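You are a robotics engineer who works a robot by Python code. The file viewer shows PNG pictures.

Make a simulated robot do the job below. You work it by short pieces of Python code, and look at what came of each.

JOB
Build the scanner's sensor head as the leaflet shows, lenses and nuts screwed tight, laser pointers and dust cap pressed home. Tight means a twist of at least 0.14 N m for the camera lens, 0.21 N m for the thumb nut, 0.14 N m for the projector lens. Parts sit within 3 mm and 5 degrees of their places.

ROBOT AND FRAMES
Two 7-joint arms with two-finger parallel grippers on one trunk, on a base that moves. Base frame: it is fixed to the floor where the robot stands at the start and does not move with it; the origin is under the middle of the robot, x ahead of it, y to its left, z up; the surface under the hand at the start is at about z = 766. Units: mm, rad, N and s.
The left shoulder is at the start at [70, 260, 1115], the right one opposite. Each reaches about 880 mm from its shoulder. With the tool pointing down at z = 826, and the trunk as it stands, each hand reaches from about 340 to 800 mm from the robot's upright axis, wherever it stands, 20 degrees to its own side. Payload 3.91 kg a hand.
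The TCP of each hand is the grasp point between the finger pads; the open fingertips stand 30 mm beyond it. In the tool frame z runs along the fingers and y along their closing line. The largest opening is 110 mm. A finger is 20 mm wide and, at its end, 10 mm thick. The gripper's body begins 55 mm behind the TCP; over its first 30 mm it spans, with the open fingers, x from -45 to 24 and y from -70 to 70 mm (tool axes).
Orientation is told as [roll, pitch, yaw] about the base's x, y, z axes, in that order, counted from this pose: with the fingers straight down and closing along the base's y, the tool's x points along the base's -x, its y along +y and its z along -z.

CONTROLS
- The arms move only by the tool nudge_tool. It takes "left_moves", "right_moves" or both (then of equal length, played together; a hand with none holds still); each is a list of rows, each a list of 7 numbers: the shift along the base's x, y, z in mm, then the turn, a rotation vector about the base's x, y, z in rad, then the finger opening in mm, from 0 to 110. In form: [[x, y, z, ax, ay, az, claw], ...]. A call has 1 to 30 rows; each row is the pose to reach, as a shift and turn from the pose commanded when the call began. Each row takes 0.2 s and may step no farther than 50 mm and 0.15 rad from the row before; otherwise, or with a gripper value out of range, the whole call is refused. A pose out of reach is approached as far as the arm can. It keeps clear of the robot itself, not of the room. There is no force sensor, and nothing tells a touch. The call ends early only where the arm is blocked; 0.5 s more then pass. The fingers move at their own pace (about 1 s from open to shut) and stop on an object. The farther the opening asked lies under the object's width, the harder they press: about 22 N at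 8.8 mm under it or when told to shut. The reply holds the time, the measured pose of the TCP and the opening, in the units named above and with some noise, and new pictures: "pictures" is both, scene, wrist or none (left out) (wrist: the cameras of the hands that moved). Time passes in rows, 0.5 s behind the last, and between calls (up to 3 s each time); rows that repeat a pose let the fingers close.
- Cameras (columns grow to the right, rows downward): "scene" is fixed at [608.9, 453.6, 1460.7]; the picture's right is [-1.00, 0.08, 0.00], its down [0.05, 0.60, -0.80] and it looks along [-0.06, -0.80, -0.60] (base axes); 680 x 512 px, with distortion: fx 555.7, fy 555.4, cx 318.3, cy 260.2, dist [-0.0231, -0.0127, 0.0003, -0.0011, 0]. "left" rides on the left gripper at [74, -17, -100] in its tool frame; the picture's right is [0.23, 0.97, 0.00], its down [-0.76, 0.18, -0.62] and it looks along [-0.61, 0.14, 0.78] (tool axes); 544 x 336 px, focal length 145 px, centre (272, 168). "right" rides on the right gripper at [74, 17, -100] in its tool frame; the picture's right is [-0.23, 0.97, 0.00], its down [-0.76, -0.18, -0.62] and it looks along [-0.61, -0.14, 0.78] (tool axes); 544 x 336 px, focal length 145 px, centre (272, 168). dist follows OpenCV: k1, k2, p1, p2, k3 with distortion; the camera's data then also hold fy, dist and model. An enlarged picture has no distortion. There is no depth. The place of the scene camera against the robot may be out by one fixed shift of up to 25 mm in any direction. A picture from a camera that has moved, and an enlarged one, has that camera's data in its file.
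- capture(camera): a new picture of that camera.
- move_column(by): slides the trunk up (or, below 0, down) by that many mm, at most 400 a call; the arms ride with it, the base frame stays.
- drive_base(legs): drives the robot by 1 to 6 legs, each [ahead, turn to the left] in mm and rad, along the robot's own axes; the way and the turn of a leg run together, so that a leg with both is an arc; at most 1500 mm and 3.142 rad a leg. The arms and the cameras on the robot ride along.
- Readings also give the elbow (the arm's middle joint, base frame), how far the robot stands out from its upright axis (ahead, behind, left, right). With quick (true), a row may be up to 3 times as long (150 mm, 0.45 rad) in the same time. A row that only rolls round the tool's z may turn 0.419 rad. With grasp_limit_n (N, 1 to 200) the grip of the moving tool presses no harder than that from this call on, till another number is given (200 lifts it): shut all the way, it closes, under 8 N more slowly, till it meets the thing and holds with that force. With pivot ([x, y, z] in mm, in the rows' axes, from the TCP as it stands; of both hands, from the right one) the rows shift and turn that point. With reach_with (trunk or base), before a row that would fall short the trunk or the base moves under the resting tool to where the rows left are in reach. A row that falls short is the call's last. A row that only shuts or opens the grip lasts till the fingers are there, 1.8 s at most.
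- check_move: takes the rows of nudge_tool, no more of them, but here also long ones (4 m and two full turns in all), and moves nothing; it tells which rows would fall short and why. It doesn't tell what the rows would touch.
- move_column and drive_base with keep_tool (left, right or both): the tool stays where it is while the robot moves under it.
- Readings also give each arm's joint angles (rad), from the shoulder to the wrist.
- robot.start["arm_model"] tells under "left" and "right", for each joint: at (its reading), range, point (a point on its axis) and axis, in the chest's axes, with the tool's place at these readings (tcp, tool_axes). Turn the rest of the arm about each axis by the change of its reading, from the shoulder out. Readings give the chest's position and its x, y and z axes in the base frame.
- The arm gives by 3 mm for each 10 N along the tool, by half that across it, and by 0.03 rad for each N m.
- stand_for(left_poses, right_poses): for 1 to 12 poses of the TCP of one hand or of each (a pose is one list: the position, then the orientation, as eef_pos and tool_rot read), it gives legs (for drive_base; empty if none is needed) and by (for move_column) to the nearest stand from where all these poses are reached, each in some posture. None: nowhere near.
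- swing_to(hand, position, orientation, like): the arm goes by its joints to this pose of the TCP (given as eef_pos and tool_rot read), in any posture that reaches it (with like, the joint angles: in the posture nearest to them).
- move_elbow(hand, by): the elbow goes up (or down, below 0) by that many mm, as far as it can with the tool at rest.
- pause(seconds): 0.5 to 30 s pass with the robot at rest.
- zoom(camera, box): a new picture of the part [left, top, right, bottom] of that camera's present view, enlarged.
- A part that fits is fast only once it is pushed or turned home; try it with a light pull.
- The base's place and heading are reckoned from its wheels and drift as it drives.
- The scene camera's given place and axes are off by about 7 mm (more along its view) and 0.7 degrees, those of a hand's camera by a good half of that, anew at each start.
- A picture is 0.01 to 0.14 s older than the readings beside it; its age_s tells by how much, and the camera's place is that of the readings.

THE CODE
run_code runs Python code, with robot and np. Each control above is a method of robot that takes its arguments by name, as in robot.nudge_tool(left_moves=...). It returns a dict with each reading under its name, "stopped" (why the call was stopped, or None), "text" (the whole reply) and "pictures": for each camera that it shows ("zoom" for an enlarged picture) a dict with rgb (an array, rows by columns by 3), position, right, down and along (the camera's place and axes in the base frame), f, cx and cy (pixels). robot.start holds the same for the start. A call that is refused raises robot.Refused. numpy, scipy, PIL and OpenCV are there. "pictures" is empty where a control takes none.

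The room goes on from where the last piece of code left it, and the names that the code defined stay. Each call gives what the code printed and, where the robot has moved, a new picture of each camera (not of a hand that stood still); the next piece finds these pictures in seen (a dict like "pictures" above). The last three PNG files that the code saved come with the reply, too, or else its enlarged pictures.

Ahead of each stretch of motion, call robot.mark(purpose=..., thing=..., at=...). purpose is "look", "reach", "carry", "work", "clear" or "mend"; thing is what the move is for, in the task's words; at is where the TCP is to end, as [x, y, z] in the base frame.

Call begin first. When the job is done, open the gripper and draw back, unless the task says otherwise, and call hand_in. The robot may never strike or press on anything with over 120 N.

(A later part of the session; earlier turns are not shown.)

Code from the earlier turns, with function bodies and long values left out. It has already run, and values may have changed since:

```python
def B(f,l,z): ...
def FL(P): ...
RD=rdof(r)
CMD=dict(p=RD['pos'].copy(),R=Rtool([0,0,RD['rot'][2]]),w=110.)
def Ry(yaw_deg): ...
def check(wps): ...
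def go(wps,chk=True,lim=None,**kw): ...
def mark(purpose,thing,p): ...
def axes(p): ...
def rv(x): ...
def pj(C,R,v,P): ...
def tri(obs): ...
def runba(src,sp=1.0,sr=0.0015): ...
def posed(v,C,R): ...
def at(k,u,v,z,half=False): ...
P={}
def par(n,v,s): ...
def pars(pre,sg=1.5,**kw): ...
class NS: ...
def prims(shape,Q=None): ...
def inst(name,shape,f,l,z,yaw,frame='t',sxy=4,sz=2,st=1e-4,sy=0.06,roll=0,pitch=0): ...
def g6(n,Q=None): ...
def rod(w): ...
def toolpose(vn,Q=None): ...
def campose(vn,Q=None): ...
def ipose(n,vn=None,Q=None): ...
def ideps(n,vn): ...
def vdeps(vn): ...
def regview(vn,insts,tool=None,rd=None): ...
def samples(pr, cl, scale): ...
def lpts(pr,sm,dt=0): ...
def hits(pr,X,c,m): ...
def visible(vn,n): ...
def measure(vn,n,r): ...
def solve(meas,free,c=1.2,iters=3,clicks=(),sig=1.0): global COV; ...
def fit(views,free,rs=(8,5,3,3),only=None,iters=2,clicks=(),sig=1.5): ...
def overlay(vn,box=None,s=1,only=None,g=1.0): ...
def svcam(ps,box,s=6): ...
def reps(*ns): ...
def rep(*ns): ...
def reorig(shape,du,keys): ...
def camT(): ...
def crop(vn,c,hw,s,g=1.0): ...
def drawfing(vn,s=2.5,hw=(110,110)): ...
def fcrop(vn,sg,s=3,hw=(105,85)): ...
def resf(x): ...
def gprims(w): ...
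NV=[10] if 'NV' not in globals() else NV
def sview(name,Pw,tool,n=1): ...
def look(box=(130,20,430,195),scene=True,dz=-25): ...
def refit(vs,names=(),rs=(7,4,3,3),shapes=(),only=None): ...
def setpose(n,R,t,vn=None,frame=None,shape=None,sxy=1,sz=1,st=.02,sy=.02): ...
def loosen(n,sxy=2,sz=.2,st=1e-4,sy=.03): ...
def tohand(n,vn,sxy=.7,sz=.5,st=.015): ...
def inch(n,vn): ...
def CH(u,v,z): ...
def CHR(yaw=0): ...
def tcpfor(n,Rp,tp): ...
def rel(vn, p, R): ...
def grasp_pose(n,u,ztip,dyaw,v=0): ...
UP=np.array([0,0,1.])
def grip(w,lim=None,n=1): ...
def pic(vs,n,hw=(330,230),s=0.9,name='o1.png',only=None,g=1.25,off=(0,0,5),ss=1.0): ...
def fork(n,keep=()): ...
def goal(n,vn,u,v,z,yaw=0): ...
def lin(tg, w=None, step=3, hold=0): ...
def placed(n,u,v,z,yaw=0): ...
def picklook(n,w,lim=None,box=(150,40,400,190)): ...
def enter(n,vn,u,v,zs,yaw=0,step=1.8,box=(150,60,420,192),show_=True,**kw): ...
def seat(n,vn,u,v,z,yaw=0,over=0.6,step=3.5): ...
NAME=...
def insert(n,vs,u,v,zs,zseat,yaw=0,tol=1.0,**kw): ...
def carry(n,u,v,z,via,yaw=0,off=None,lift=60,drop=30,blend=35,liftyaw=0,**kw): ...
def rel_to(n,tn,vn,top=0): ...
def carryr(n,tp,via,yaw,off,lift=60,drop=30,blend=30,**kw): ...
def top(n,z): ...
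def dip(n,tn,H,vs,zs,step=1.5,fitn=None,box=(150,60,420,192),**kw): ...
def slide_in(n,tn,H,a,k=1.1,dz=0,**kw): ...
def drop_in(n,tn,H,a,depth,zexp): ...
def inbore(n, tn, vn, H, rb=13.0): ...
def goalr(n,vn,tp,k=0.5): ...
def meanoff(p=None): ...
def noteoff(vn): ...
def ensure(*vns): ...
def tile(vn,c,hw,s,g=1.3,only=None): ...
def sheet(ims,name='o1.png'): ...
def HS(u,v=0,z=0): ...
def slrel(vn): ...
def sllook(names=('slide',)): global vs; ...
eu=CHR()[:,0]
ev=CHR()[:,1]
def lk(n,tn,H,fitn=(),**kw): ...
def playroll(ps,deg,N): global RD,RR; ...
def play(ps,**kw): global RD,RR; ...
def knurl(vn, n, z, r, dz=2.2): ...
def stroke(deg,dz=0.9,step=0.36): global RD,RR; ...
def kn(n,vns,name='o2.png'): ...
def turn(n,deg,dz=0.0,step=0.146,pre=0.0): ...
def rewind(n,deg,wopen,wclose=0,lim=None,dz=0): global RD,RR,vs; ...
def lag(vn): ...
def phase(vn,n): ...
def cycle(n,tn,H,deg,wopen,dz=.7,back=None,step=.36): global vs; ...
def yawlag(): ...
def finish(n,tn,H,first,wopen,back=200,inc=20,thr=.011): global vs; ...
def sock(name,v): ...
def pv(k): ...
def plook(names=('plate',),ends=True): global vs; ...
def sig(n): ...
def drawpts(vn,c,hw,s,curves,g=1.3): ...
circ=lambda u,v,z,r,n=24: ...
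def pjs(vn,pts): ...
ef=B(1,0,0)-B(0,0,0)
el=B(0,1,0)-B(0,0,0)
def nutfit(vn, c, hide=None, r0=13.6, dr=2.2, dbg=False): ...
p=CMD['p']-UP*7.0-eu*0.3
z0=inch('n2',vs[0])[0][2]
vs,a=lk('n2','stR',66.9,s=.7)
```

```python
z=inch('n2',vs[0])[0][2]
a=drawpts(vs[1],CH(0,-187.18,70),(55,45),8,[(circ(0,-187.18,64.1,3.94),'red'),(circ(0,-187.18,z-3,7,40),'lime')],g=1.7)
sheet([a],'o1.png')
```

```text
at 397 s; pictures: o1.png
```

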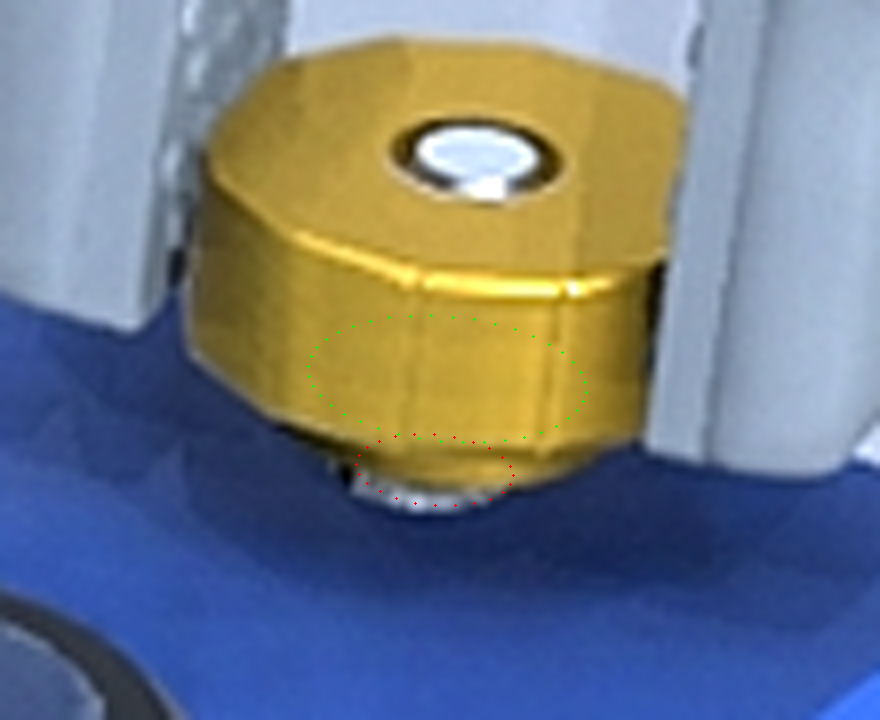

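```python
def ncycle(n,tn,deg,back=None,dz=1.2,rdz=0.8,step=.36):
    global vs
    rewind(n,back or deg,37,12,dz=rdz);k0=vs[0];z0=inch(n,k0)[0][2];w0=RD['w']
    stroke(deg,dz,step)
    vs,a=lk(n,tn,69,s=.7)
    print('>> z',round(z0,2),'->',inch(n,vs[0])[0].round(2),'lag mrad',round(lag(vs[0])*1e3,1),round(yawlag()*1e3,1),'w',w0,RD['w'],'tips',round(FL(toolpose(vs[0])[1])[2]-28.5-771.8,2))
mark('work',NAME['n2'],CMD['p'])
ncycle('n2','stR',330)
```

```text
t 398.1 TCP fl [ 678.7 -372.1  870.7] err [ 0.5  1.8 -0.5] yaw -79.82 roterr [0.    0.004 0.003] w 37.3 q [ 1.22  1.63 -1.95  0.87 -0.99  0.46  2.85]
t 402.3 TCP fl [ 677.9 -373.6  872.7] err [-0.1 -0.3  0.7] yaw -109.84 roterr [-0.001  0.     0.003] w 26.6 q [ 0.52  1.65 -1.39  0.94 -0.86  0.53 -2.79]
fit: n 144 median px 0.81
fit: n 472 median px 0.47
v123 true TCP [ 678.68 -373.62  873.01] true-cmd [ 0.7  -0.35  1.02] rot mrad [-0.9 -0.   2.1] T [0.48 0.21 0.38]
n2 [ -0.5   -0.42 -28.79] tilt [-0.29 -0.3 ] yaw -136.55
   res [('v123', 41, 0.69), ('s123', 19, 0.87)] sd [0.16, 0.1, 0.25, 0.41, 0.37, 0.0]
t 406.1 TCP fl [ 678.5 -373.9  872.4] err [ 0.5 -0.7  1.6] yaw -80.22 roterr [-0.003  0.001 -0.004] w 26.9 q [ 1.03  1.64 -1.77  0.89 -0.97  0.46  2.87]
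fit: n 95 median px 0.35
fit: n 434 median px 0.42
v124 true TCP [ 678.84 -373.43  871.66] true-cmd [ 0.86 -0.16  0.86] rot mrad [-3.6  0.2 -3.8] T [ 0.47 -0.12 -0.09]
n2 [ -0.32  -0.42 -29.  ] tilt [-0.21 -0.35] yaw -136.55
   res [('v124', 43, 0.67), ('s124', 28, 0.59)] sd [0.15, 0.09, 0.24, 0.4, 0.36, 0.0]
rel [-0.29 -0.02  1.87] [-0.59  0.17]
>> z 72.44 -> [  -0.29 -187.2    70.87] lag mrad -3.8 -3.8 w 26.6 26.9 tips 71.36
at 406 s; pictures: scene, o1.png
```

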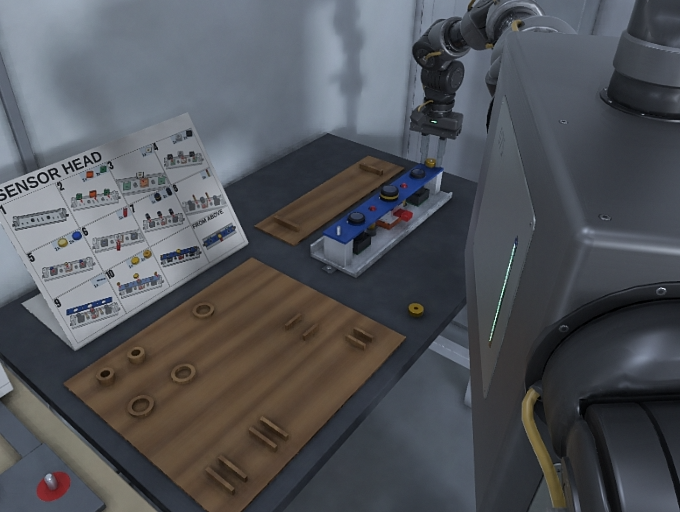

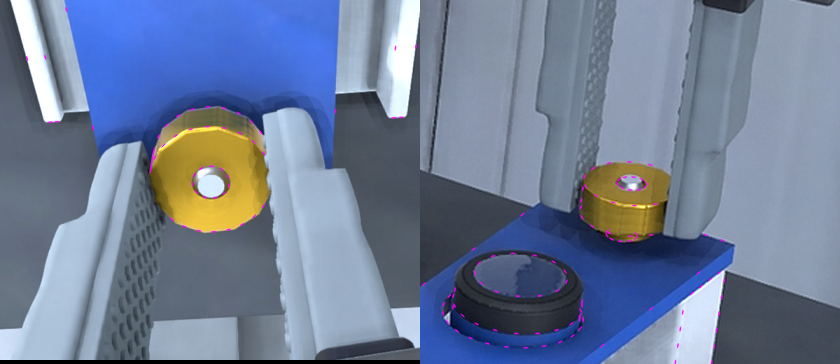

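```python
def nph(vn,n,z,v):
    Rt,pt=toolpose(vn);y=Rt[:,1];az=np.rad2deg(np.arctan2(y@el,y@ef))
    c=CH(0,v,z+P['nut.h'])
    # use only the rim away from the camera (against the plate) and clear of the pads
    xa=np.rad2deg(np.arctan2(Rt[:,0]@el,Rt[:,0]@ef))
    hide=lambda t: abs((t-xa)%360-180)>62
    r=nutfit(vn,c,hide);return round((r[2]-az+15)%30-15,1),round(r[2],1),r[0].round(2),round(r[1],2),round(r[3],3),r[4]
for vn,z in [('v120',76.43),('v121',73.55),('v122',72.25),('v123',72.3),('v124',70.87)]: print(vn,nph(vn,'n2',z,-187.18))
sheet([tile(vn,CH(0,-187.18,80),(130,130),1.2,only=['xx']) for vn in ['v121','v122','v123','v124']],'o1.png')
z=inch('n2',vs[0])[0][2]
sheet([drawpts(vs[1],CH(0,-187.18,70),(55,45),7,[(circ(0,-187.18,64.1,8.8,40),'red'),(circ(0,-187.18,z-4.7,8.8,40),'lime')],g=1.7)],'o2.png')
```

```text
v120 (np.float64(-1.1), np.float64(8.8), array([ 0.67, -0.17]), np.float64(13.51), 0.016, 41)
v121 (np.float64(-6.7), np.float64(3.2), array([-0.1 ,  0.14]), np.float64(13.47), 0.036, 41)
v122 (np.float64(-6.5), np.float64(3.6), array([-0.14, -0.1 ]), np.float64(13.4), 0.042, 42)
v123 (np.float64(-6.9), np.float64(3.2), array([-0.13,  0.12]), np.float64(13.57), 0.027, 42)
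v124 (np.float64(-5.2), np.float64(4.6), array([-0.17, -0.15]), np.float64(13.52), 0.026, 41)
at 406 s; pictures: o1.png, o2.png
```

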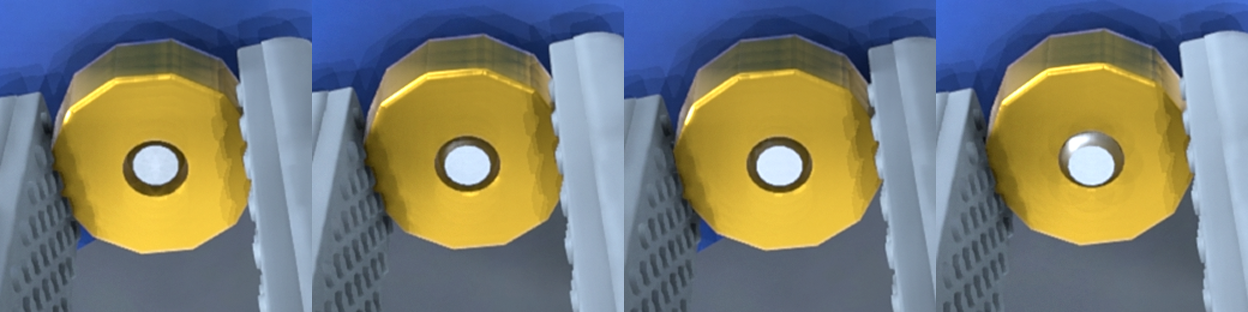

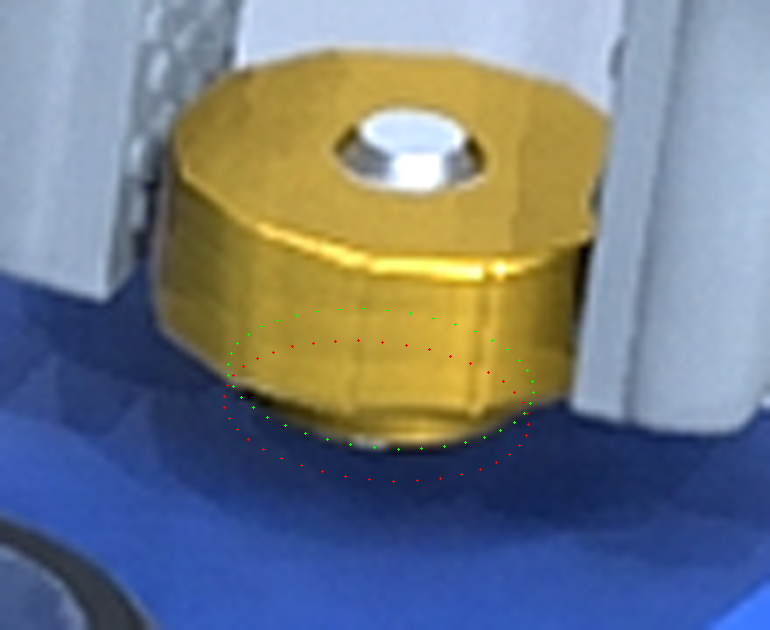

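```python
mark('work',NAME['n2'],CMD['p'])
ncycle('n2','stR',325,rdz=0.0,dz=1.2)
z=inch('n2',vs[0])[0][2]
k0='v%d'%(NV[0]-1);print(nph(k0,'n2',70.87,-187.18),nph(vs[0],'n2',z,-187.18))
sheet([drawpts(vs[1],CH(0,-187.18,70),(55,45),6,[(circ(0,-187.18,64.1,8.8,40),'red'),(circ(0,-187.18,z-4.7,8.8,40),'lime')],g=1.7)],'o2.png')
```

```text
t 406.9 TCP fl [ 679.5 -371.3  870.3] err [ 1.5  2.  -0.5] yaw -80.33 roterr [-0.003  0.001 -0.006] w 36.6 q [ 1.03  1.64 -1.77  0.9  -0.97  0.46  2.88]
t 411.0 TCP fl [ 678.9 -371.8  870.3] err [ 0.9  1.5 -0.5] yaw -115.17 roterr [-0.     0.001 -0.003] w 27.1 q [ 0.29  1.66 -1.22  0.97 -0.77  0.56 -2.63]
fit: n 165 median px 0.77
fit: n 491 median px 0.55
v125 true TCP [ 679.4  -372.31  870.21] true-cmd [ 1.42  0.96 -0.58] rot mrad [-0.5  1.5 -2.5] T [ 0.04 -0.37  0.48]
n2 [  1.06  -0.31 -27.22] tilt [ 0.15 -0.49] yaw -101.63
   res [('v125', 44, 0.54), ('s125', 15, 0.61)] sd [0.16, 0.09, 0.25, 0.4, 0.37, 0.0]
t 414.8 TCP fl [ 678.8 -373.5  869.1] err [ 0.8 -0.2 -0.5] yaw -79.93 roterr [0.    0.004 0.001] w 27.1 q [ 1.    1.63 -1.76  0.89 -0.96  0.48  2.88]
fit: n 94 median px 0.59
fit: n 442 median px 0.36
v126 true TCP [ 678.71 -372.21  868.88] true-cmd [ 0.74  1.06 -0.71] rot mrad [0.9 3.7 1.7] T [0.04 0.71 0.41]
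n2 [  1.08  -0.4  -27.48] tilt [ 0.23 -0.64] yaw -101.63
   res [('v126', 44, 0.51), ('s126', 27, 0.51)] sd [0.15, 0.09, 0.24, 0.39, 0.36, 0.0]
rel [-0.24 -0.05  0.62] [-0.54 -0.12]
>> z 71.21 -> [  -0.24 -187.23   69.62] lag mrad 1.7 1.2 w 27.1 27.1 tips 68.58
(np.float64(-0.1), np.float64(4.8), array([-0.21, -0.05]), np.float64(13.6), 0.017, 42) (np.float64(0.0), np.float64(10.1), array([-0.19, -0.17]), np.float64(13.55), 0.022, 42)
at 415 s; pictures: scene, o1.png, o2.png
```

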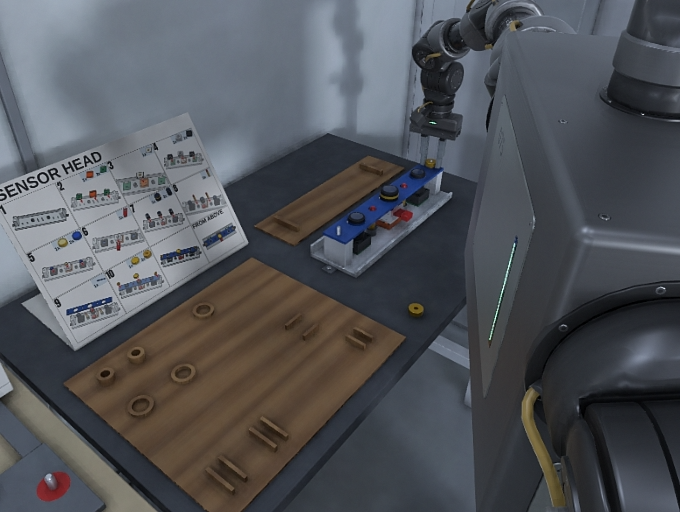

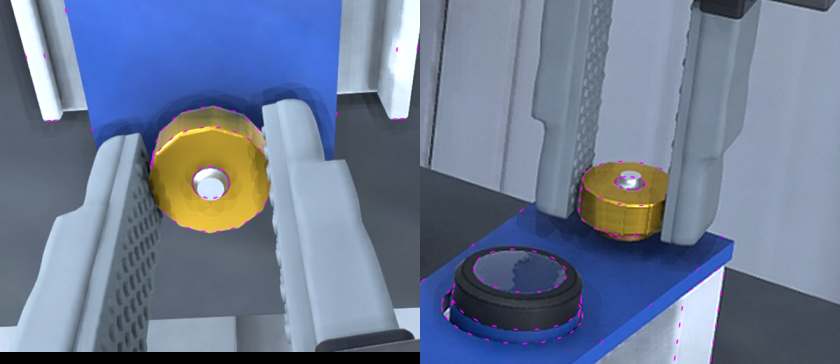

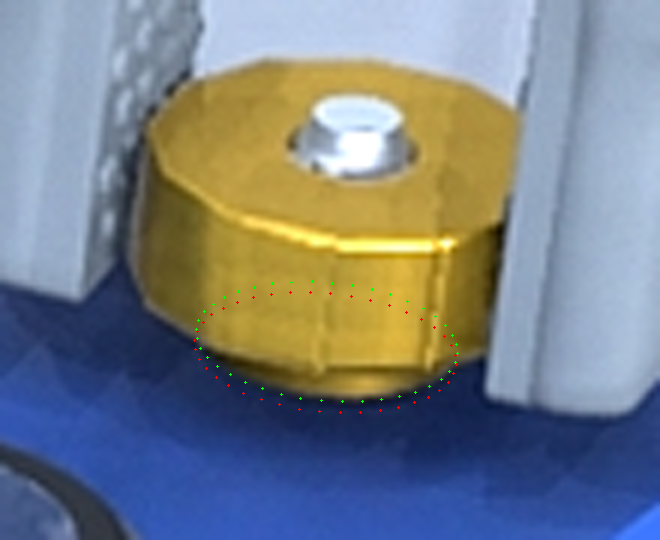

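```python
def nfinish(n,tn,v,first,back=240,inc=20,thr=.012):
    global vs
    if back: rewind(n,back,37,12,dz=0.3)
    k0=vs[0];z0=inch(n,k0)[0][2];l0=yawlag();turn(n,first,0.3,pre=0.5);tot=first
    while yawlag()<thr and RD['q'][6]+np.deg2rad(inc)<2.97:
        turn(n,inc,0,step=.1);tot+=inc
    vs,a=lk(n,tn,69,s=.7);z=inch(n,vs[0])[0][2]
    print('>> turned',tot,'z',round(z0,2),inch(n,vs[0])[0].round(2),'lag',round(l0*1e3,1),'->',round(lag(vs[0])*1e3,1),'w',RD['w'])
    print(nph(k0,n,z0,v),nph(vs[0],n,z,v))
mark('work',NAME['n2'],CMD['p'])
nfinish('n2','stR',-187.18,95)
```

```text
t 415.4 TCP fl [ 678.  -371.1  869. ] err [-0.   2.2 -0.6] yaw -79.93 roterr [0.    0.004 0.001] w 37.1 q [ 1.    1.63 -1.75  0.88 -0.96  0.48  2.88]
t 418.6 TCP fl [ 677.5 -372.4  870. ] err [-0.5  0.9  0.4] yaw 160.25 roterr [-0.003  0.001  0.004] w 26.0 q [ 0.47  1.66 -1.35  0.96 -0.84  0.53 -1.2 ]
fit: n 234 median px 0.79
fit: n 559 median px 0.41
v127 true TCP [ 677.83 -373.22  869.7 ] true-cmd [-0.15  0.05  0.11] rot mrad [-2.5  2.5  2.9] T [-0.75 -0.75 -0.02]
n2 [ -0.83  -0.13 -27.93] tilt [0.21 0.35] yaw 18.28
   res [('v127', 39, 0.58), ('s127', 17, 0.62)] sd [0.14, 0.1, 0.21, 0.41, 0.37, 0.0]
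t 421.6 TCP fl [ 678.9 -371.6  869.1] err [-0.2  1.   0.3] yaw 65.08 roterr [0.001 0.003 0.001] w 25.2 q [ 0.65  1.64 -1.46  0.92 -0.9   0.51  0.4 ]
t 422.7 TCP fl [ 679.3 -371.9  869. ] err [0.  0.8 0.2] yaw 45.15 roterr [0.001 0.004 0.003] w 25.2 q [ 0.68  1.64 -1.48  0.91 -0.91  0.51  0.74]
t 423.7 TCP fl [ 678.  -371.6  868.7] err [-1.5  1.4 -0.1] yaw 25.26 roterr [-0.    -0.001  0.005] w 25.2 q [ 0.71  1.64 -1.51  0.91 -0.91  0.5   1.09]
t 424.9 TCP fl [ 681.  -372.7  868.6] err [ 1.4  0.5 -0.2] yaw 4.92 roterr [-0.001 -0.    -0.001] w 25.2 q [ 0.74  1.64 -1.53  0.91 -0.92  0.5   1.44]
t 426.0 TCP fl [ 681.  -373.3  868.6] err [ 1.3  0.2 -0.2] yaw -15.3 roterr [ 0.     0.001 -0.005] w 25.2 q [ 0.76  1.64 -1.56  0.9  -0.93  0.5   1.78]
t 427.1 TCP fl [ 677.8 -373.6  867.8] err [-1.8  0.1 -1. ] yaw -35.24 roterr [ 0.003  0.    -0.004] w 25.2 q [ 0.78  1.63 -1.58  0.89 -0.93  0.5   2.12]
t 428.2 TCP fl [ 679.1 -374.3  869. ] err [-0.3 -0.3  0.2] yaw -55.06 roterr [ 0.001 -0.    -0.001] w 25.2 q [ 0.81  1.64 -1.6   0.9  -0.93  0.5   2.47]
t 429.3 TCP fl [ 678.6 -374.5  869. ] err [-0.5 -0.3  0.2] yaw -74.95 roterr [-0.002 -0.001  0.001] w 25.2 q [ 0.84  1.64 -1.62  0.9  -0.93  0.49  2.81]
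fit: n 85 median px 0.53
fit: n 412 median px 0.39
v128 true TCP [ 679.17 -374.77  868.64] true-cmd [ 0.03 -0.59 -0.16] rot mrad [-2.1 -1.6  0. ] T [ 0.23 -0.19  0.02]
n2 [ -1.25  -0.26 -28.49] tilt [0.27 0.45] yaw 18.28
   res [('v128', 31, 1.09), ('s128', 23, 0.39)] sd [0.19, 0.13, 0.27, 0.43, 0.38, 0.0]
rel [-0.02 -0.43 -0.63] [ 0.38 -0.24]
>> turned 235 z 69.99 [  -0.02 -187.61   68.37] lag 4.4 -> 0.0 w 25.2
(np.float64(-0.5), np.float64(9.7), array([-0.29,  0.14]), np.float64(13.34), 0.029, 42) (np.float64(-5.8), np.float64(9.2), array([-0.2 , -0.43]), np.float64(13.55), 0.028, 41)
at 429 s; pictures: scene, right, o1.png
```

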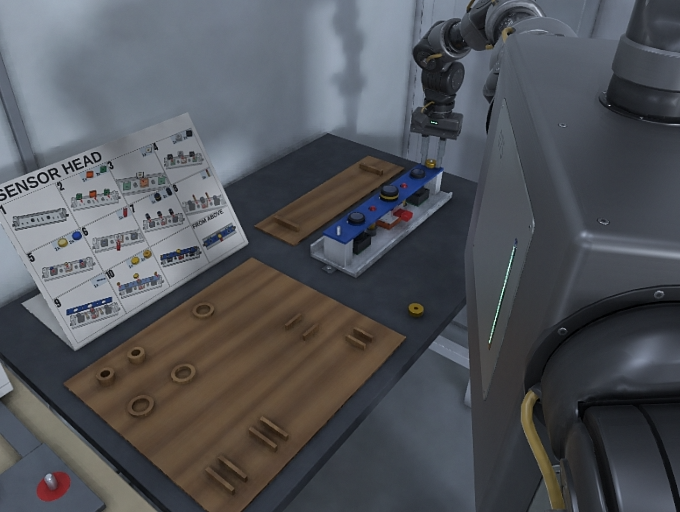

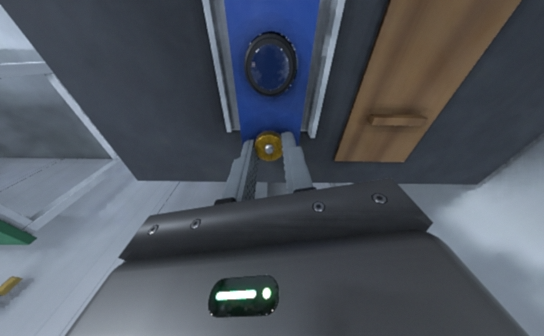

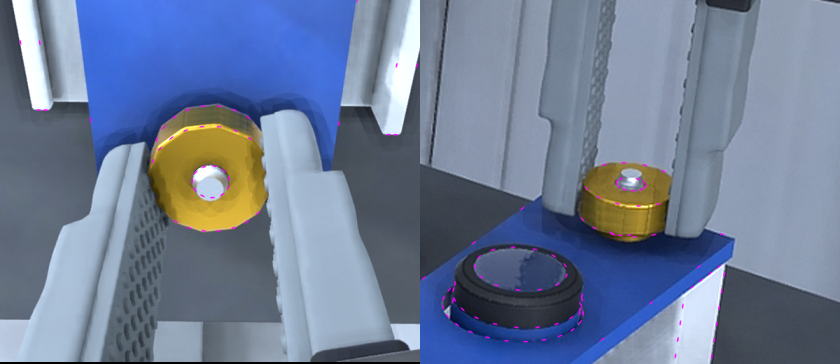

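```python
z=68.5
ims=[drawpts('s128',CH(0,-187.18,68),(42,34),7,[(circ(0,-187.18,64.1,9.5,40),'red')],g=2.0),drawpts('s122',CH(0,-187.18,68),(42,34),7,[(circ(0,-187.18,64.1+3.75,9.5,40),'red')],g=2.0)]
sheet(ims,'o1.png')
```

```text
at 429 s; pictures: o1.png
```

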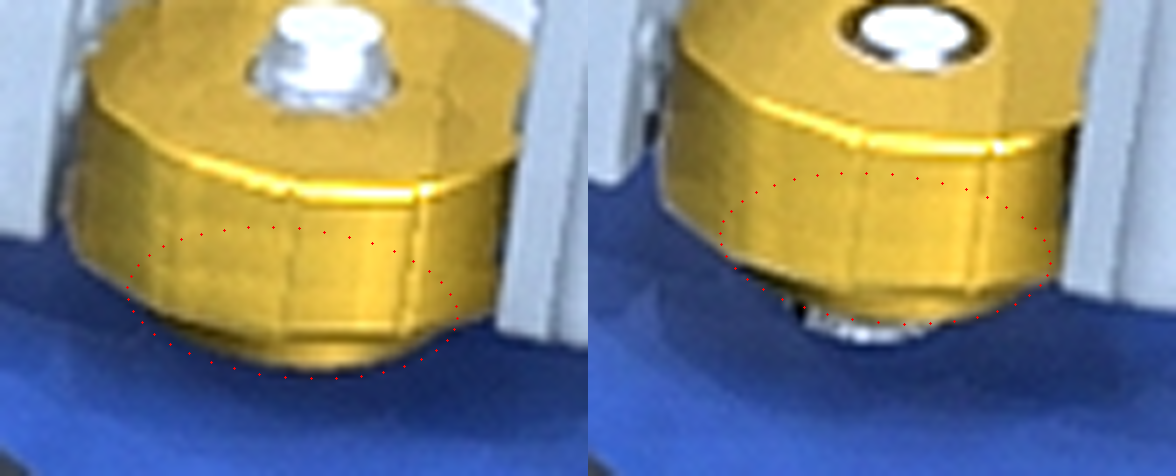

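```python
def nfinish(n,tn,v,first,back=270,inc=25,thr=.012,rdz=0.0):
    global vs
    if back: rewind(n,back,37,12,dz=rdz)
    k0=vs[0];z0=inch(n,k0)[0][2];l0=yawlag();w0=RD['w'];turn(n,first,0.3,pre=0.0);tot=first
    while yawlag()<thr and RD['w']<w0+1.2 and RD['q'][6]+np.deg2rad(inc)<2.97:
        turn(n,inc,0,step=.11);tot+=inc
    vs,a=lk(n,tn,69,s=.7);z=inch(n,vs[0])[0][2]
    print('>> turned',tot,'z',round(z0,2),inch(n,vs[0])[0].round(2),'lag',round(l0*1e3,1),'->',round(lag(vs[0])*1e3,1),'w',w0,RD['w'])
    print(nph(k0,n,z0,v),nph(vs[0],n,z,v))
mark('work',NAME['n2'],CMD['p'])
nfinish('n2','stR',-187.18,100)
```

```text
t 430.4 TCP fl [ 680.2 -373.   868.2] err [ 1.1  1.2 -0.6] yaw -75.06 roterr [-0.001 -0.002 -0.001] w 37.3 q [ 0.84  1.64 -1.62  0.9  -0.94  0.49  2.82]
t 433.9 TCP fl [ 677.4 -371.8  869. ] err [-0.7  2.   0.2] yaw 195.03 roterr [0.    0.003 0.001] w 25.2 q [ 0.11  1.68 -1.12  0.99 -0.7   0.58 -1.7 ]
fit: n 221 median px 0.67
fit: n 536 median px 0.44
v129 true TCP [ 678.13 -373.49  868.56] true-cmd [ 0.02  0.35 -0.23] rot mrad [-1.2  2.7  0. ] T [-0.32 -1.05  0.17]
n2 [ -0.68   0.48 -28.02] tilt [-0.27  0.41] yaw 108.27
   res [('v129', 32, 1.6), ('s129', 9, 0.27)] sd [0.17, 0.14, 0.27, 0.44, 0.4, 0.0]
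t 436.8 TCP fl [ 677.3 -371.4  867.4] err [-2.1  2.  -1.1] yaw 94.99 roterr [ 0.001  0.001 -0.   ] w 25.1 q [ 0.4   1.66 -1.3   0.95 -0.82  0.55 -0.05]
t 438.0 TCP fl [ 677.5 -371.4  867.3] err [-2.1  2.2 -1.2] yaw 69.55 roterr [-0.     0.002 -0.008] w 25.1 q [ 0.46  1.65 -1.34  0.94 -0.84  0.54  0.37]
t 439.1 TCP fl [ 677.7 -371.5  867.2] err [-2.   2.5 -1.3] yaw 45.03 roterr [0.001 0.003 0.001] w 25.1 q [ 0.51  1.64 -1.37  0.92 -0.86  0.53  0.78]
t 440.2 TCP fl [ 678.7 -373.2  867.5] err [-1.   1.2 -1. ] yaw 19.59 roterr [-0.     0.006 -0.007] w 25.1 q [ 0.56  1.64 -1.4   0.92 -0.88  0.52  1.21]
t 441.4 TCP fl [ 678.7 -373.4  867.4] err [-0.8  1.2 -1.1] yaw -5.22 roterr [ 0.003  0.006 -0.004] w 25.1 q [ 0.6   1.64 -1.44  0.91 -0.89  0.52  1.63]
t 442.6 TCP fl [ 678.6 -373.7  867.4] err [-0.6  1.2 -1.1] yaw -29.85 roterr [0.004 0.003 0.003] w 25.1 q [ 0.64  1.64 -1.47  0.9  -0.9   0.52  2.05]
t 443.7 TCP fl [ 678.7 -375.4  868.5] err [-0.2 -0.4  0. ] yaw -54.49 roterr [0.005 0.006 0.009] w 26.9 q [ 0.68  1.63 -1.5   0.89 -0.91  0.52  2.47]
fit: n 86 median px 0.94
fit: n 422 median px 0.46
v130 true TCP [ 679.8  -374.45  867.91] true-cmd [ 0.91  0.5  -0.59] rot mrad [5.2 3.  7.8] T [ 0.55  0.72 -0.  ]
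n2 [ -1.08  -0.16 -28.58] tilt [-0.2   0.43] yaw 108.27
   res [('v130', 40, 1.13), ('s130', 24, 0.44)] sd [0.18, 0.11, 0.26, 0.41, 0.37, 0.0]
rel [ 0.3  -0.26 -1.44] [0.54 0.58]
>> turned 250 z 68.76 [   0.3  -187.44   67.56] lag 0.6 -> 7.8 w 25.2 26.9
(np.float64(-5.9), np.float64(9.1), array([-0.57,  0.21]), np.float64(13.49), 0.039, 41) (np.float64(9.2), np.float64(14.7), array([ 0.05, -0.3 ]), np.float64(13.66), 0.027, 41)
at 444 s; pictures: scene, right, o1.png
```

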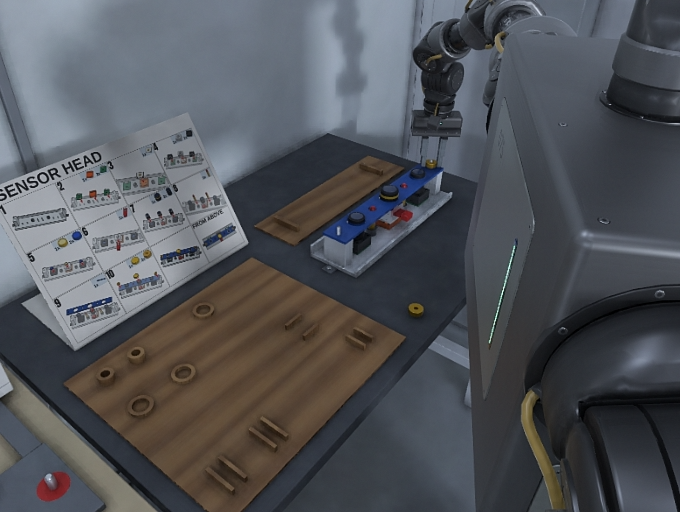

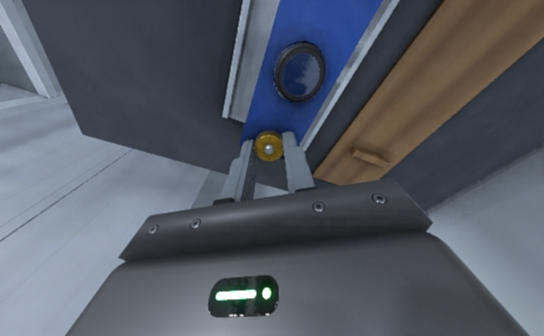

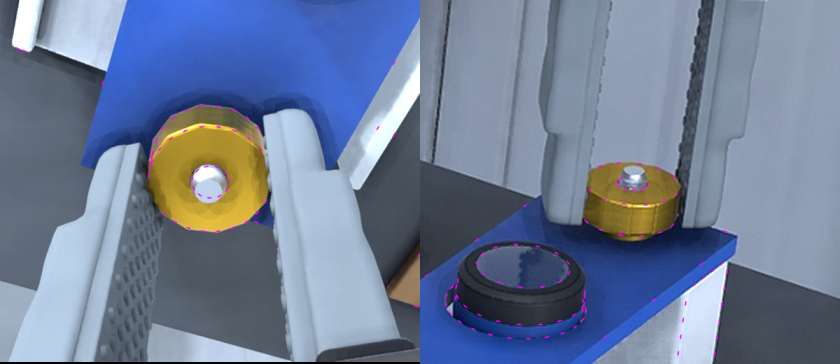

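```python
def camyaw(n=6):
    a=[]
    for i in range(n):
        p_=robot.capture(camera='right')['pictures']['right'];r=np.array(p_['right']);a.append(np.arctan2(r[1],r[0]))
    return np.mean(a),np.std(a)
y0=camyaw();l0=yawlag()
mark('clear',NAME['n2'],CMD['p'])
grip(44)
y1=camyaw();print('spring back mrad',(y0[0]-y1[0])*1e3,y0[1]*1e3,y1[1]*1e3,'lag',l0*1e3,yawlag()*1e3)
vs=look(box=(150,40,420,192),dz=-35);placed('n2',0,-187.18,67.55);refit(vs,['n2']);print(nph(vs[0],'n2',67.55,-187.18))
pic(vs,'n2',hw=(300,240),s=.8)
```

```text
t 444.4 TCP fl [ 679.5 -373.2  869. ] err [0.6 1.7 0.5] yaw -55.18 roterr [-0.003 -0.001 -0.003] w 43.9 q [ 0.68  1.64 -1.5   0.91 -0.9   0.51  2.49]
spring back mrad 10.324583235383988 5.551115123125783e-14 0.0 lag 8.882920272142231 -3.12553792224611
fit: n 88 median px 0.79
fit: n 439 median px 0.56
v131 true TCP [ 679.92 -374.34  868.46] true-cmd [ 1.03  0.62 -0.03] rot mrad [-2.5 -2.  -3.6] T [-0.35 -0.24 -0.13]
n2 [   0.   -187.18   67.55] tilt [0. 0.] yaw 0.0
   res [] sd [0.3, 0.3, 0.3, 0.23, 0.23, 0.0]
(np.float64(9.9), np.float64(14.7), array([-0.05, -0.2 ]), np.float64(13.67), 0.013, 42)
at 444 s; pictures: scene, right, o1.png
```

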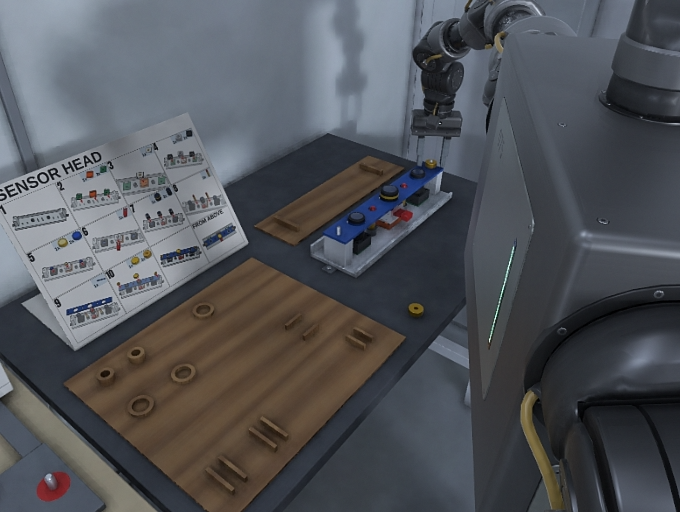

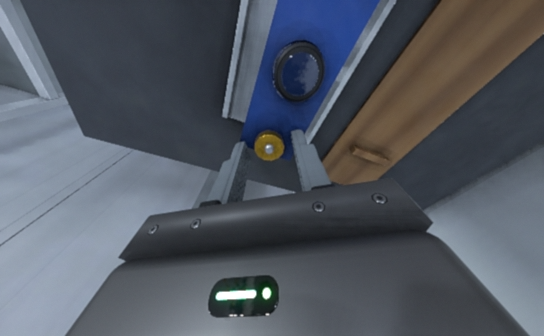

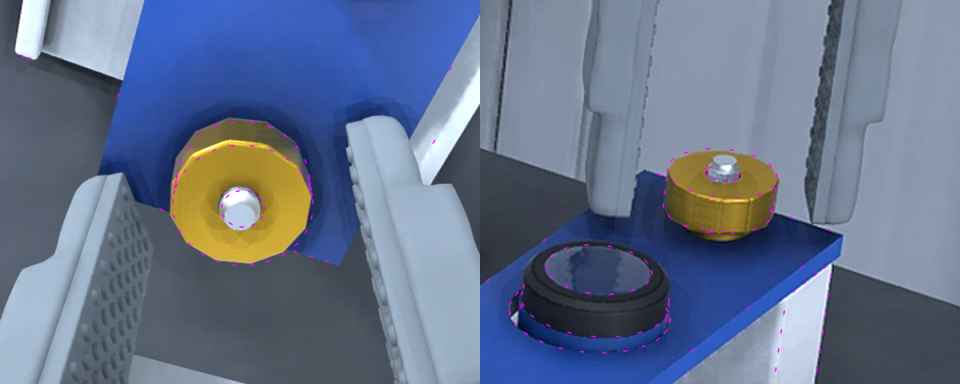

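```python
t=top('n1',0);fl=FL(t);R=Ry(150.7);p=B(fl[0]-.07,fl[1]+.15,795.3)-np.array(B(1.3,1.3,0)-B(0,0,0))-UP*0.2
wps=[(CMD['p']+UP*48,CMD['R'],44),(B(620,-260,915),Ry(10),44),(B(545,-105,880),Ry(90),44),(p+UP*24,R,44),(p,R,44)]
print(check(wps))
mark('reach',NAME['n1'],p)
go(wps,blend=35,vmax=48,wmax=.146)
vs=look(box=(150,40,420,192));refit(vs,['n1']);rep('n1')
pic(vs,'n1',hw=(300,240),s=.7)
```

```text
True
t 452.9 TCP fl [463.8  32.2 794.2] err [ 0.2  0.5 -0.9] yaw 150.68 roterr [ 0.002 -0.001 -0.   ] w 43.9 q [ 1.31  1.26 -2.47  2.45 -0.66 -0.85  0.24]
fit: n 3 median px 0.77
fit: n 95 median px 0.53
v132 true TCP [463.61  32.47 794.43] true-cmd [-0.01  0.74 -0.67] rot mrad [ 1.8 -0.4 -2.3] T [ 0.11 -0.02 -0.17]
n1 [465.14  32.61 765.83] tilt [0. 0.] yaw 0.0
   res [('v132', 55, 0.82), ('s132', 33, 0.25)] sd [0.15, 0.17, 0.17, 0.0, 0.0, 0.0]
n1 [465.14  32.61 765.83] tilt [0. 0.] yaw 0.0
at 453 s; pictures: scene, right, o1.png
```

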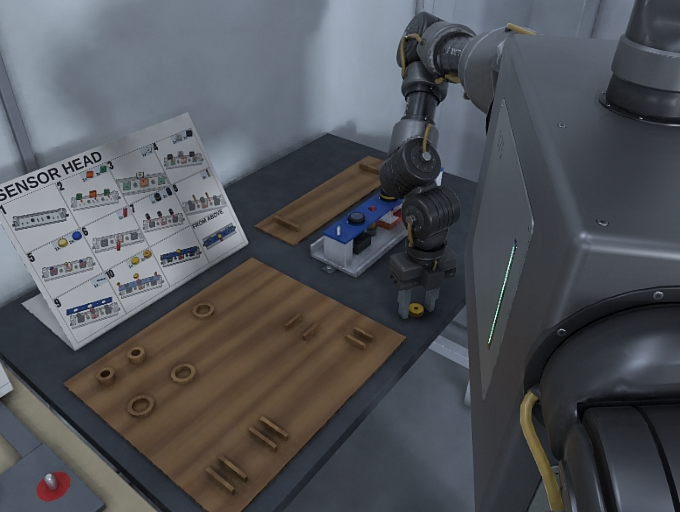

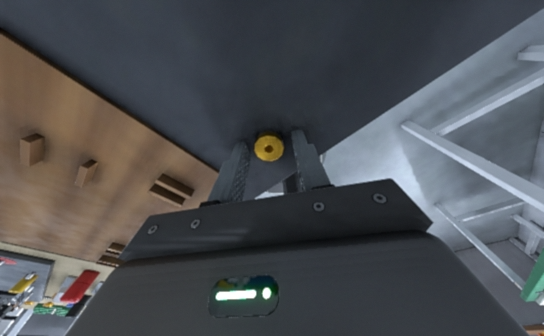

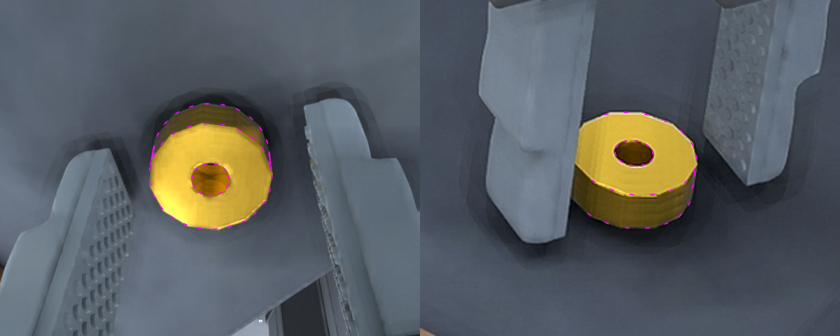

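```python
p=CMD['p']+ef*1.4+el*0.1;mark('reach',NAME['n1'],p)
lin([(p,CMD['R'])],w=37,step=3)
vs,m=picklook('n1',12,box=(150,40,420,192))
pic(vs,'n1',hw=(300,240),s=.7)
```

```text
t 453.6 TCP fl [464.6  32.8 796.8] err [-0.4  1.   1.7] yaw 150.57 roterr [ 0.002 -0.001 -0.002] w 37.1 q [ 1.26  1.28 -2.4   2.44 -0.7  -0.84  0.25]
t 454.4 TCP fl [464.7  32.8 796.6] err [-0.3  1.   1.5] yaw 150.68 roterr [ 0.002 -0.001 -0.   ] w 26.9 q [ 1.26  1.28 -2.4   2.44 -0.7  -0.84  0.25]
fit: n 3 median px 0.24
fit: n 67 median px 0.48
v133 true TCP [465.58  32.38 795.86] true-cmd [0.56 0.56 0.76] rot mrad [ 1.8 -1.  -1.6] T [ 0.13 -0.4  -0.31]
n1 [465.19  33.12 766.  ] tilt [-0.02 -0.01] yaw 0.0
   res [('v133', 34, 0.73), ('s133', 26, 0.36)] sd [0.17, 0.17, 0.16, 0.22, 0.22, 0.0]
n1 [  0.7   -0.39 -29.86] tilt [0.13 0.02] yaw -150.61
at 454 s; pictures: scene, right, o1.png
```

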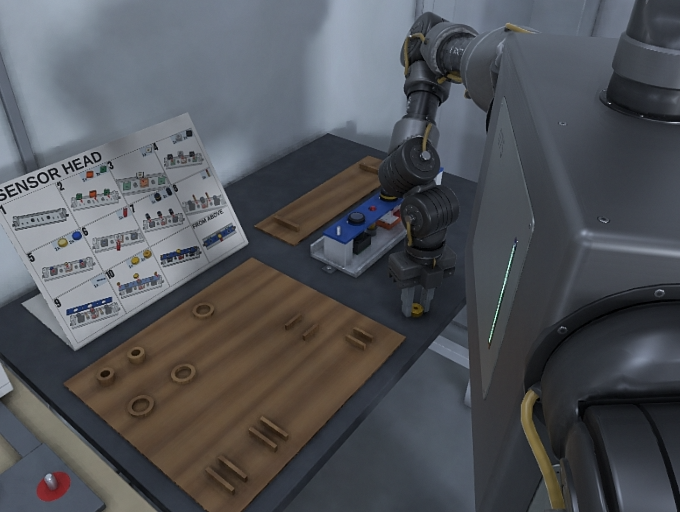

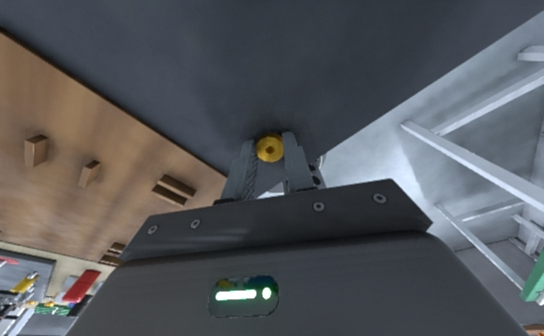

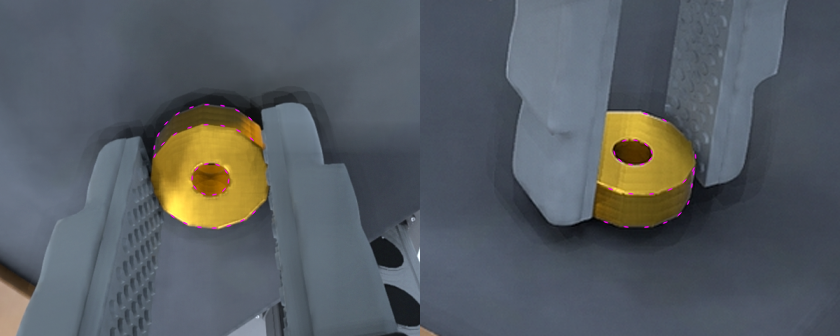

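```python
carryr('n1',CH(0,187.18,87.5),[(545,21,862,195),(610,11,905,230)],275,meanoff(),lift=22,drop=22,blend=30)
vs,a=lk('n1','stL',81.6,s=.7);print(RD['q'])
```

```text
t 459.3 TCP fl [672.7   1.6 889.2] err [-0.6 -0.1 -0.3] yaw -84.86 roterr [ 0.001 -0.002  0.002] w 26.9 q [ 1.6   1.44 -1.95  2.04 -1.26 -0.15 -2.15]
fit: n 118 median px 0.33
fit: n 564 median px 0.36
v134 true TCP [674.15   2.26 889.49] true-cmd [ 0.85  0.6  -0.04] rot mrad [ 1.2 -1.3  1.7] T [0.95 0.11 0.98]
n1 [  0.81  -0.37 -29.85] tilt [ 0.1  -0.34] yaw -150.61
   res [('v134', 42, 0.63), ('s134', 28, 0.45)] sd [0.15, 0.1, 0.21, 0.58, 0.48, 0.0]
rel [0.39 0.39 6.26] [-0.27 -0.2 ]
[ 1.6    1.445 -1.946  2.04  -1.257 -0.15  -2.15 ]
at 459 s; pictures: scene, right, o1.png
```

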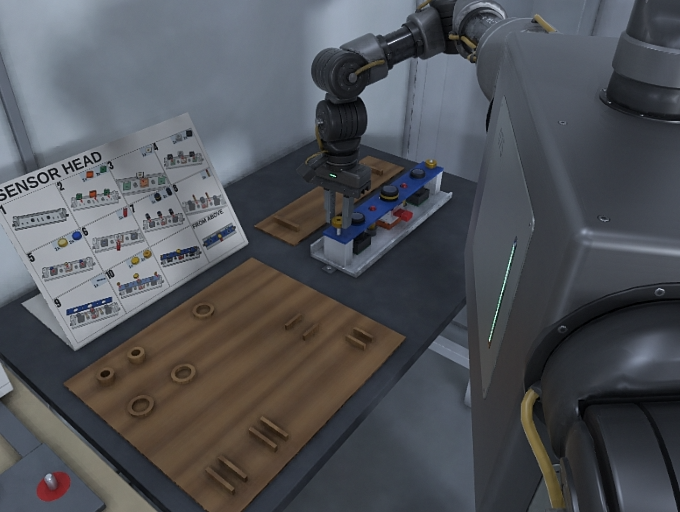

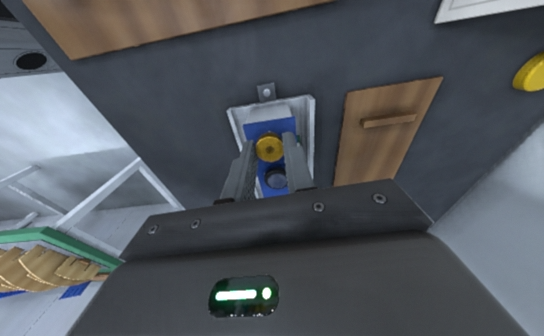

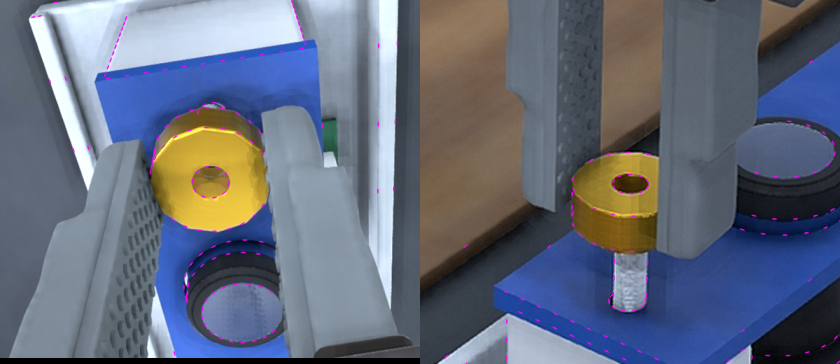

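```python
noteoff(vs[0])
mark('work',NAME['n1'],CMD['p']-UP*16)
vs,a=dip('n1','stL',81.6,vs,[4.3,-1.0],step=1.8,box=(150,40,420,192),name='o2.png',s=.7)
if a[0][2]<0.8 and np.hypot(*a[0][:2])<1:
    p=CMD['p']-UP*(81.6+a[0][2]-73.55+2.6)-(eu*a[0][0]+ev*a[0][1])*.5
    lin([(p+UP*3,CMD['R'],3),(p,CMD['R'],1.6)])
    vs,a=lk('n1','stL',73.55,s=.7);print(nph(vs[0],'n1',73.55,187.18))
```

```text
t 460.4 TCP fl [673.7   1.7 881.2] err [ 0.6  0.2 -1.3] yaw -84.86 roterr [ 0.001 -0.002  0.002] w 26.9 q [ 1.58  1.44 -1.96  2.03 -1.23 -0.16 -2.16]
fit: n 106 median px 0.3
fit: n 550 median px 0.35
v135 true TCP [673.95   2.38 881.79] true-cmd [ 0.84  0.95 -0.67] rot mrad [ 1.6 -1.3  1.6] T [ 0.63 -0.05  0.48]
n1 [  0.75  -0.33 -29.87] tilt [ 0.07 -0.26] yaw -150.61
   res [('v135', 42, 0.56), ('s135', 28, 0.21)] sd [0.15, 0.1, 0.21, 0.56, 0.48, 0.0]
rel [ 0.23  0.59 -1.46] [-0.16 -0.16]
t 461.6 TCP fl [673.    1.5 874.6] err [0.  0.4 1.3] yaw -84.97 roterr [-0.001 -0.004  0.   ] w 26.6 q [ 1.56  1.43 -1.96  2.02 -1.21 -0.17 -2.16]
fit: n 102 median px 0.35
fit: n 530 median px 0.38
v136 true TCP [673.57   1.93 874.88] true-cmd [0.57 0.8  1.61] rot mrad [-0.7 -2.2  0.9] T [0.82 0.07 0.27]
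n1 [  0.65  -0.33 -29.89] tilt [ 0.23 -0.13] yaw -150.61
   res [('v136', 40, 0.57), ('s136', 28, 0.3)] sd [0.15, 0.1, 0.21, 0.58, 0.48, 0.0]
rel [-0.14  0.17 -0.34] [-0.15 -0.36]
(np.float64(8.7), np.float64(13.7), array([-0.09,  0.29]), np.float64(13.48), 0.026, 41)
at 462 s; pictures: scene, right, o2.png, o1.png
```

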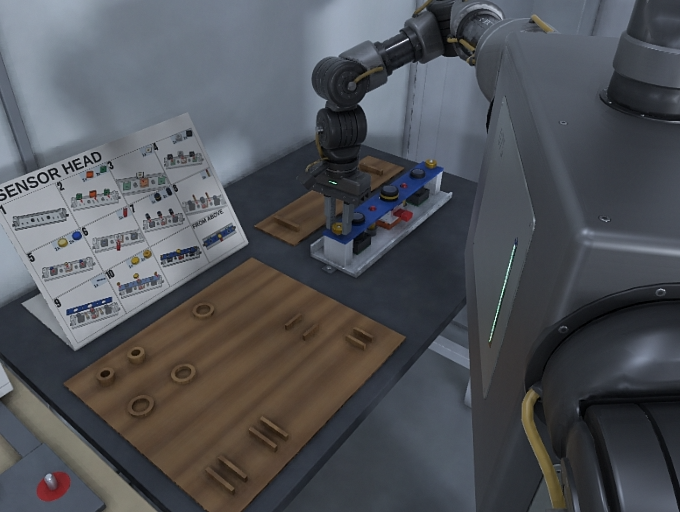

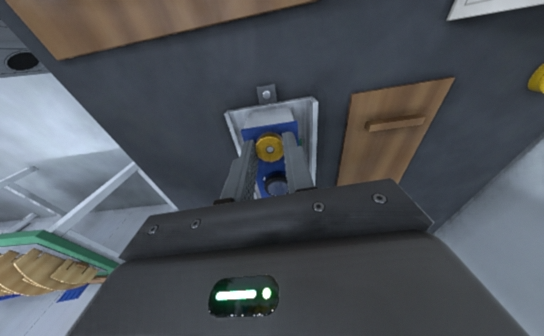

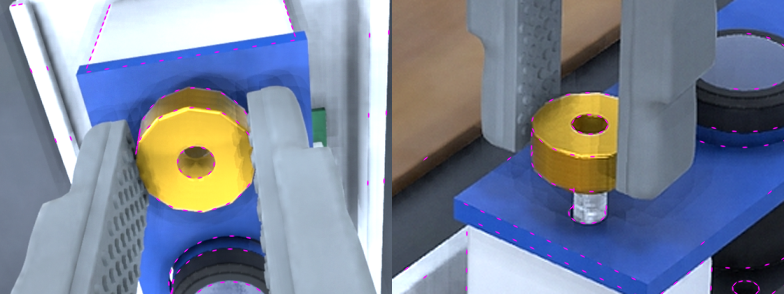

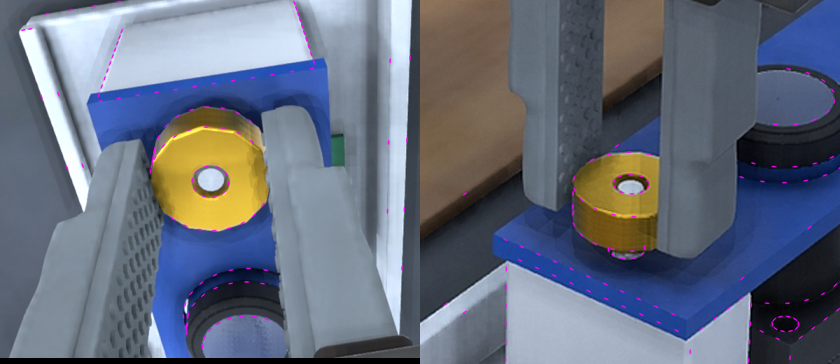

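```python
mark('work',NAME['n1'],CMD['p'])
z0=inch('n1',vs[0])[0][2]
stroke(285,dz=0.6,step=.36)
vs,a=lk('n1','stL',67.4,s=.7);z=inch('n1',vs[0])[0][2];print('z',z0,inch('n1',vs[0])[0].round(2),'lag',round(lag(vs[0])*1e3,1),nph(vs[0],'n1',z,187.18))
```

```text
t 464.9 TCP fl [672.9  -0.1 875.1] err [-0.1 -1.2  2.4] yaw -10.03 roterr [-0.003  0.006 -0.001] w 25.3 q [ 1.47  1.43 -1.86  2.01 -1.23 -0.17  2.8 ]
fit: n 232 median px 0.9
fit: n 646 median px 0.48
v137 true TCP [674.01   1.2  873.34] true-cmd [1.01 0.07 0.66] rot mrad [-1.1  4.9 -0.1] T [ 0.87  0.15 -0.88]
n1 [  0.05  -0.47 -29.75] tilt [-0.19 -0.69] yaw -150.61
   res [('v137', 35, 0.84), ('s137', 21, 0.45)] sd [0.17, 0.14, 0.24, 0.66, 0.52, 0.0]
rel [ 0.32 -0.36  4.41] [-0.37 -0.36]
z 73.21306470694424 [  0.32 186.82  71.81] lag -0.1 (np.float64(-6.7), np.float64(13.3), array([ 0.37, -0.36]), np.float64(13.57), 0.03, 42)
at 465 s; pictures: scene, right, o1.png
```

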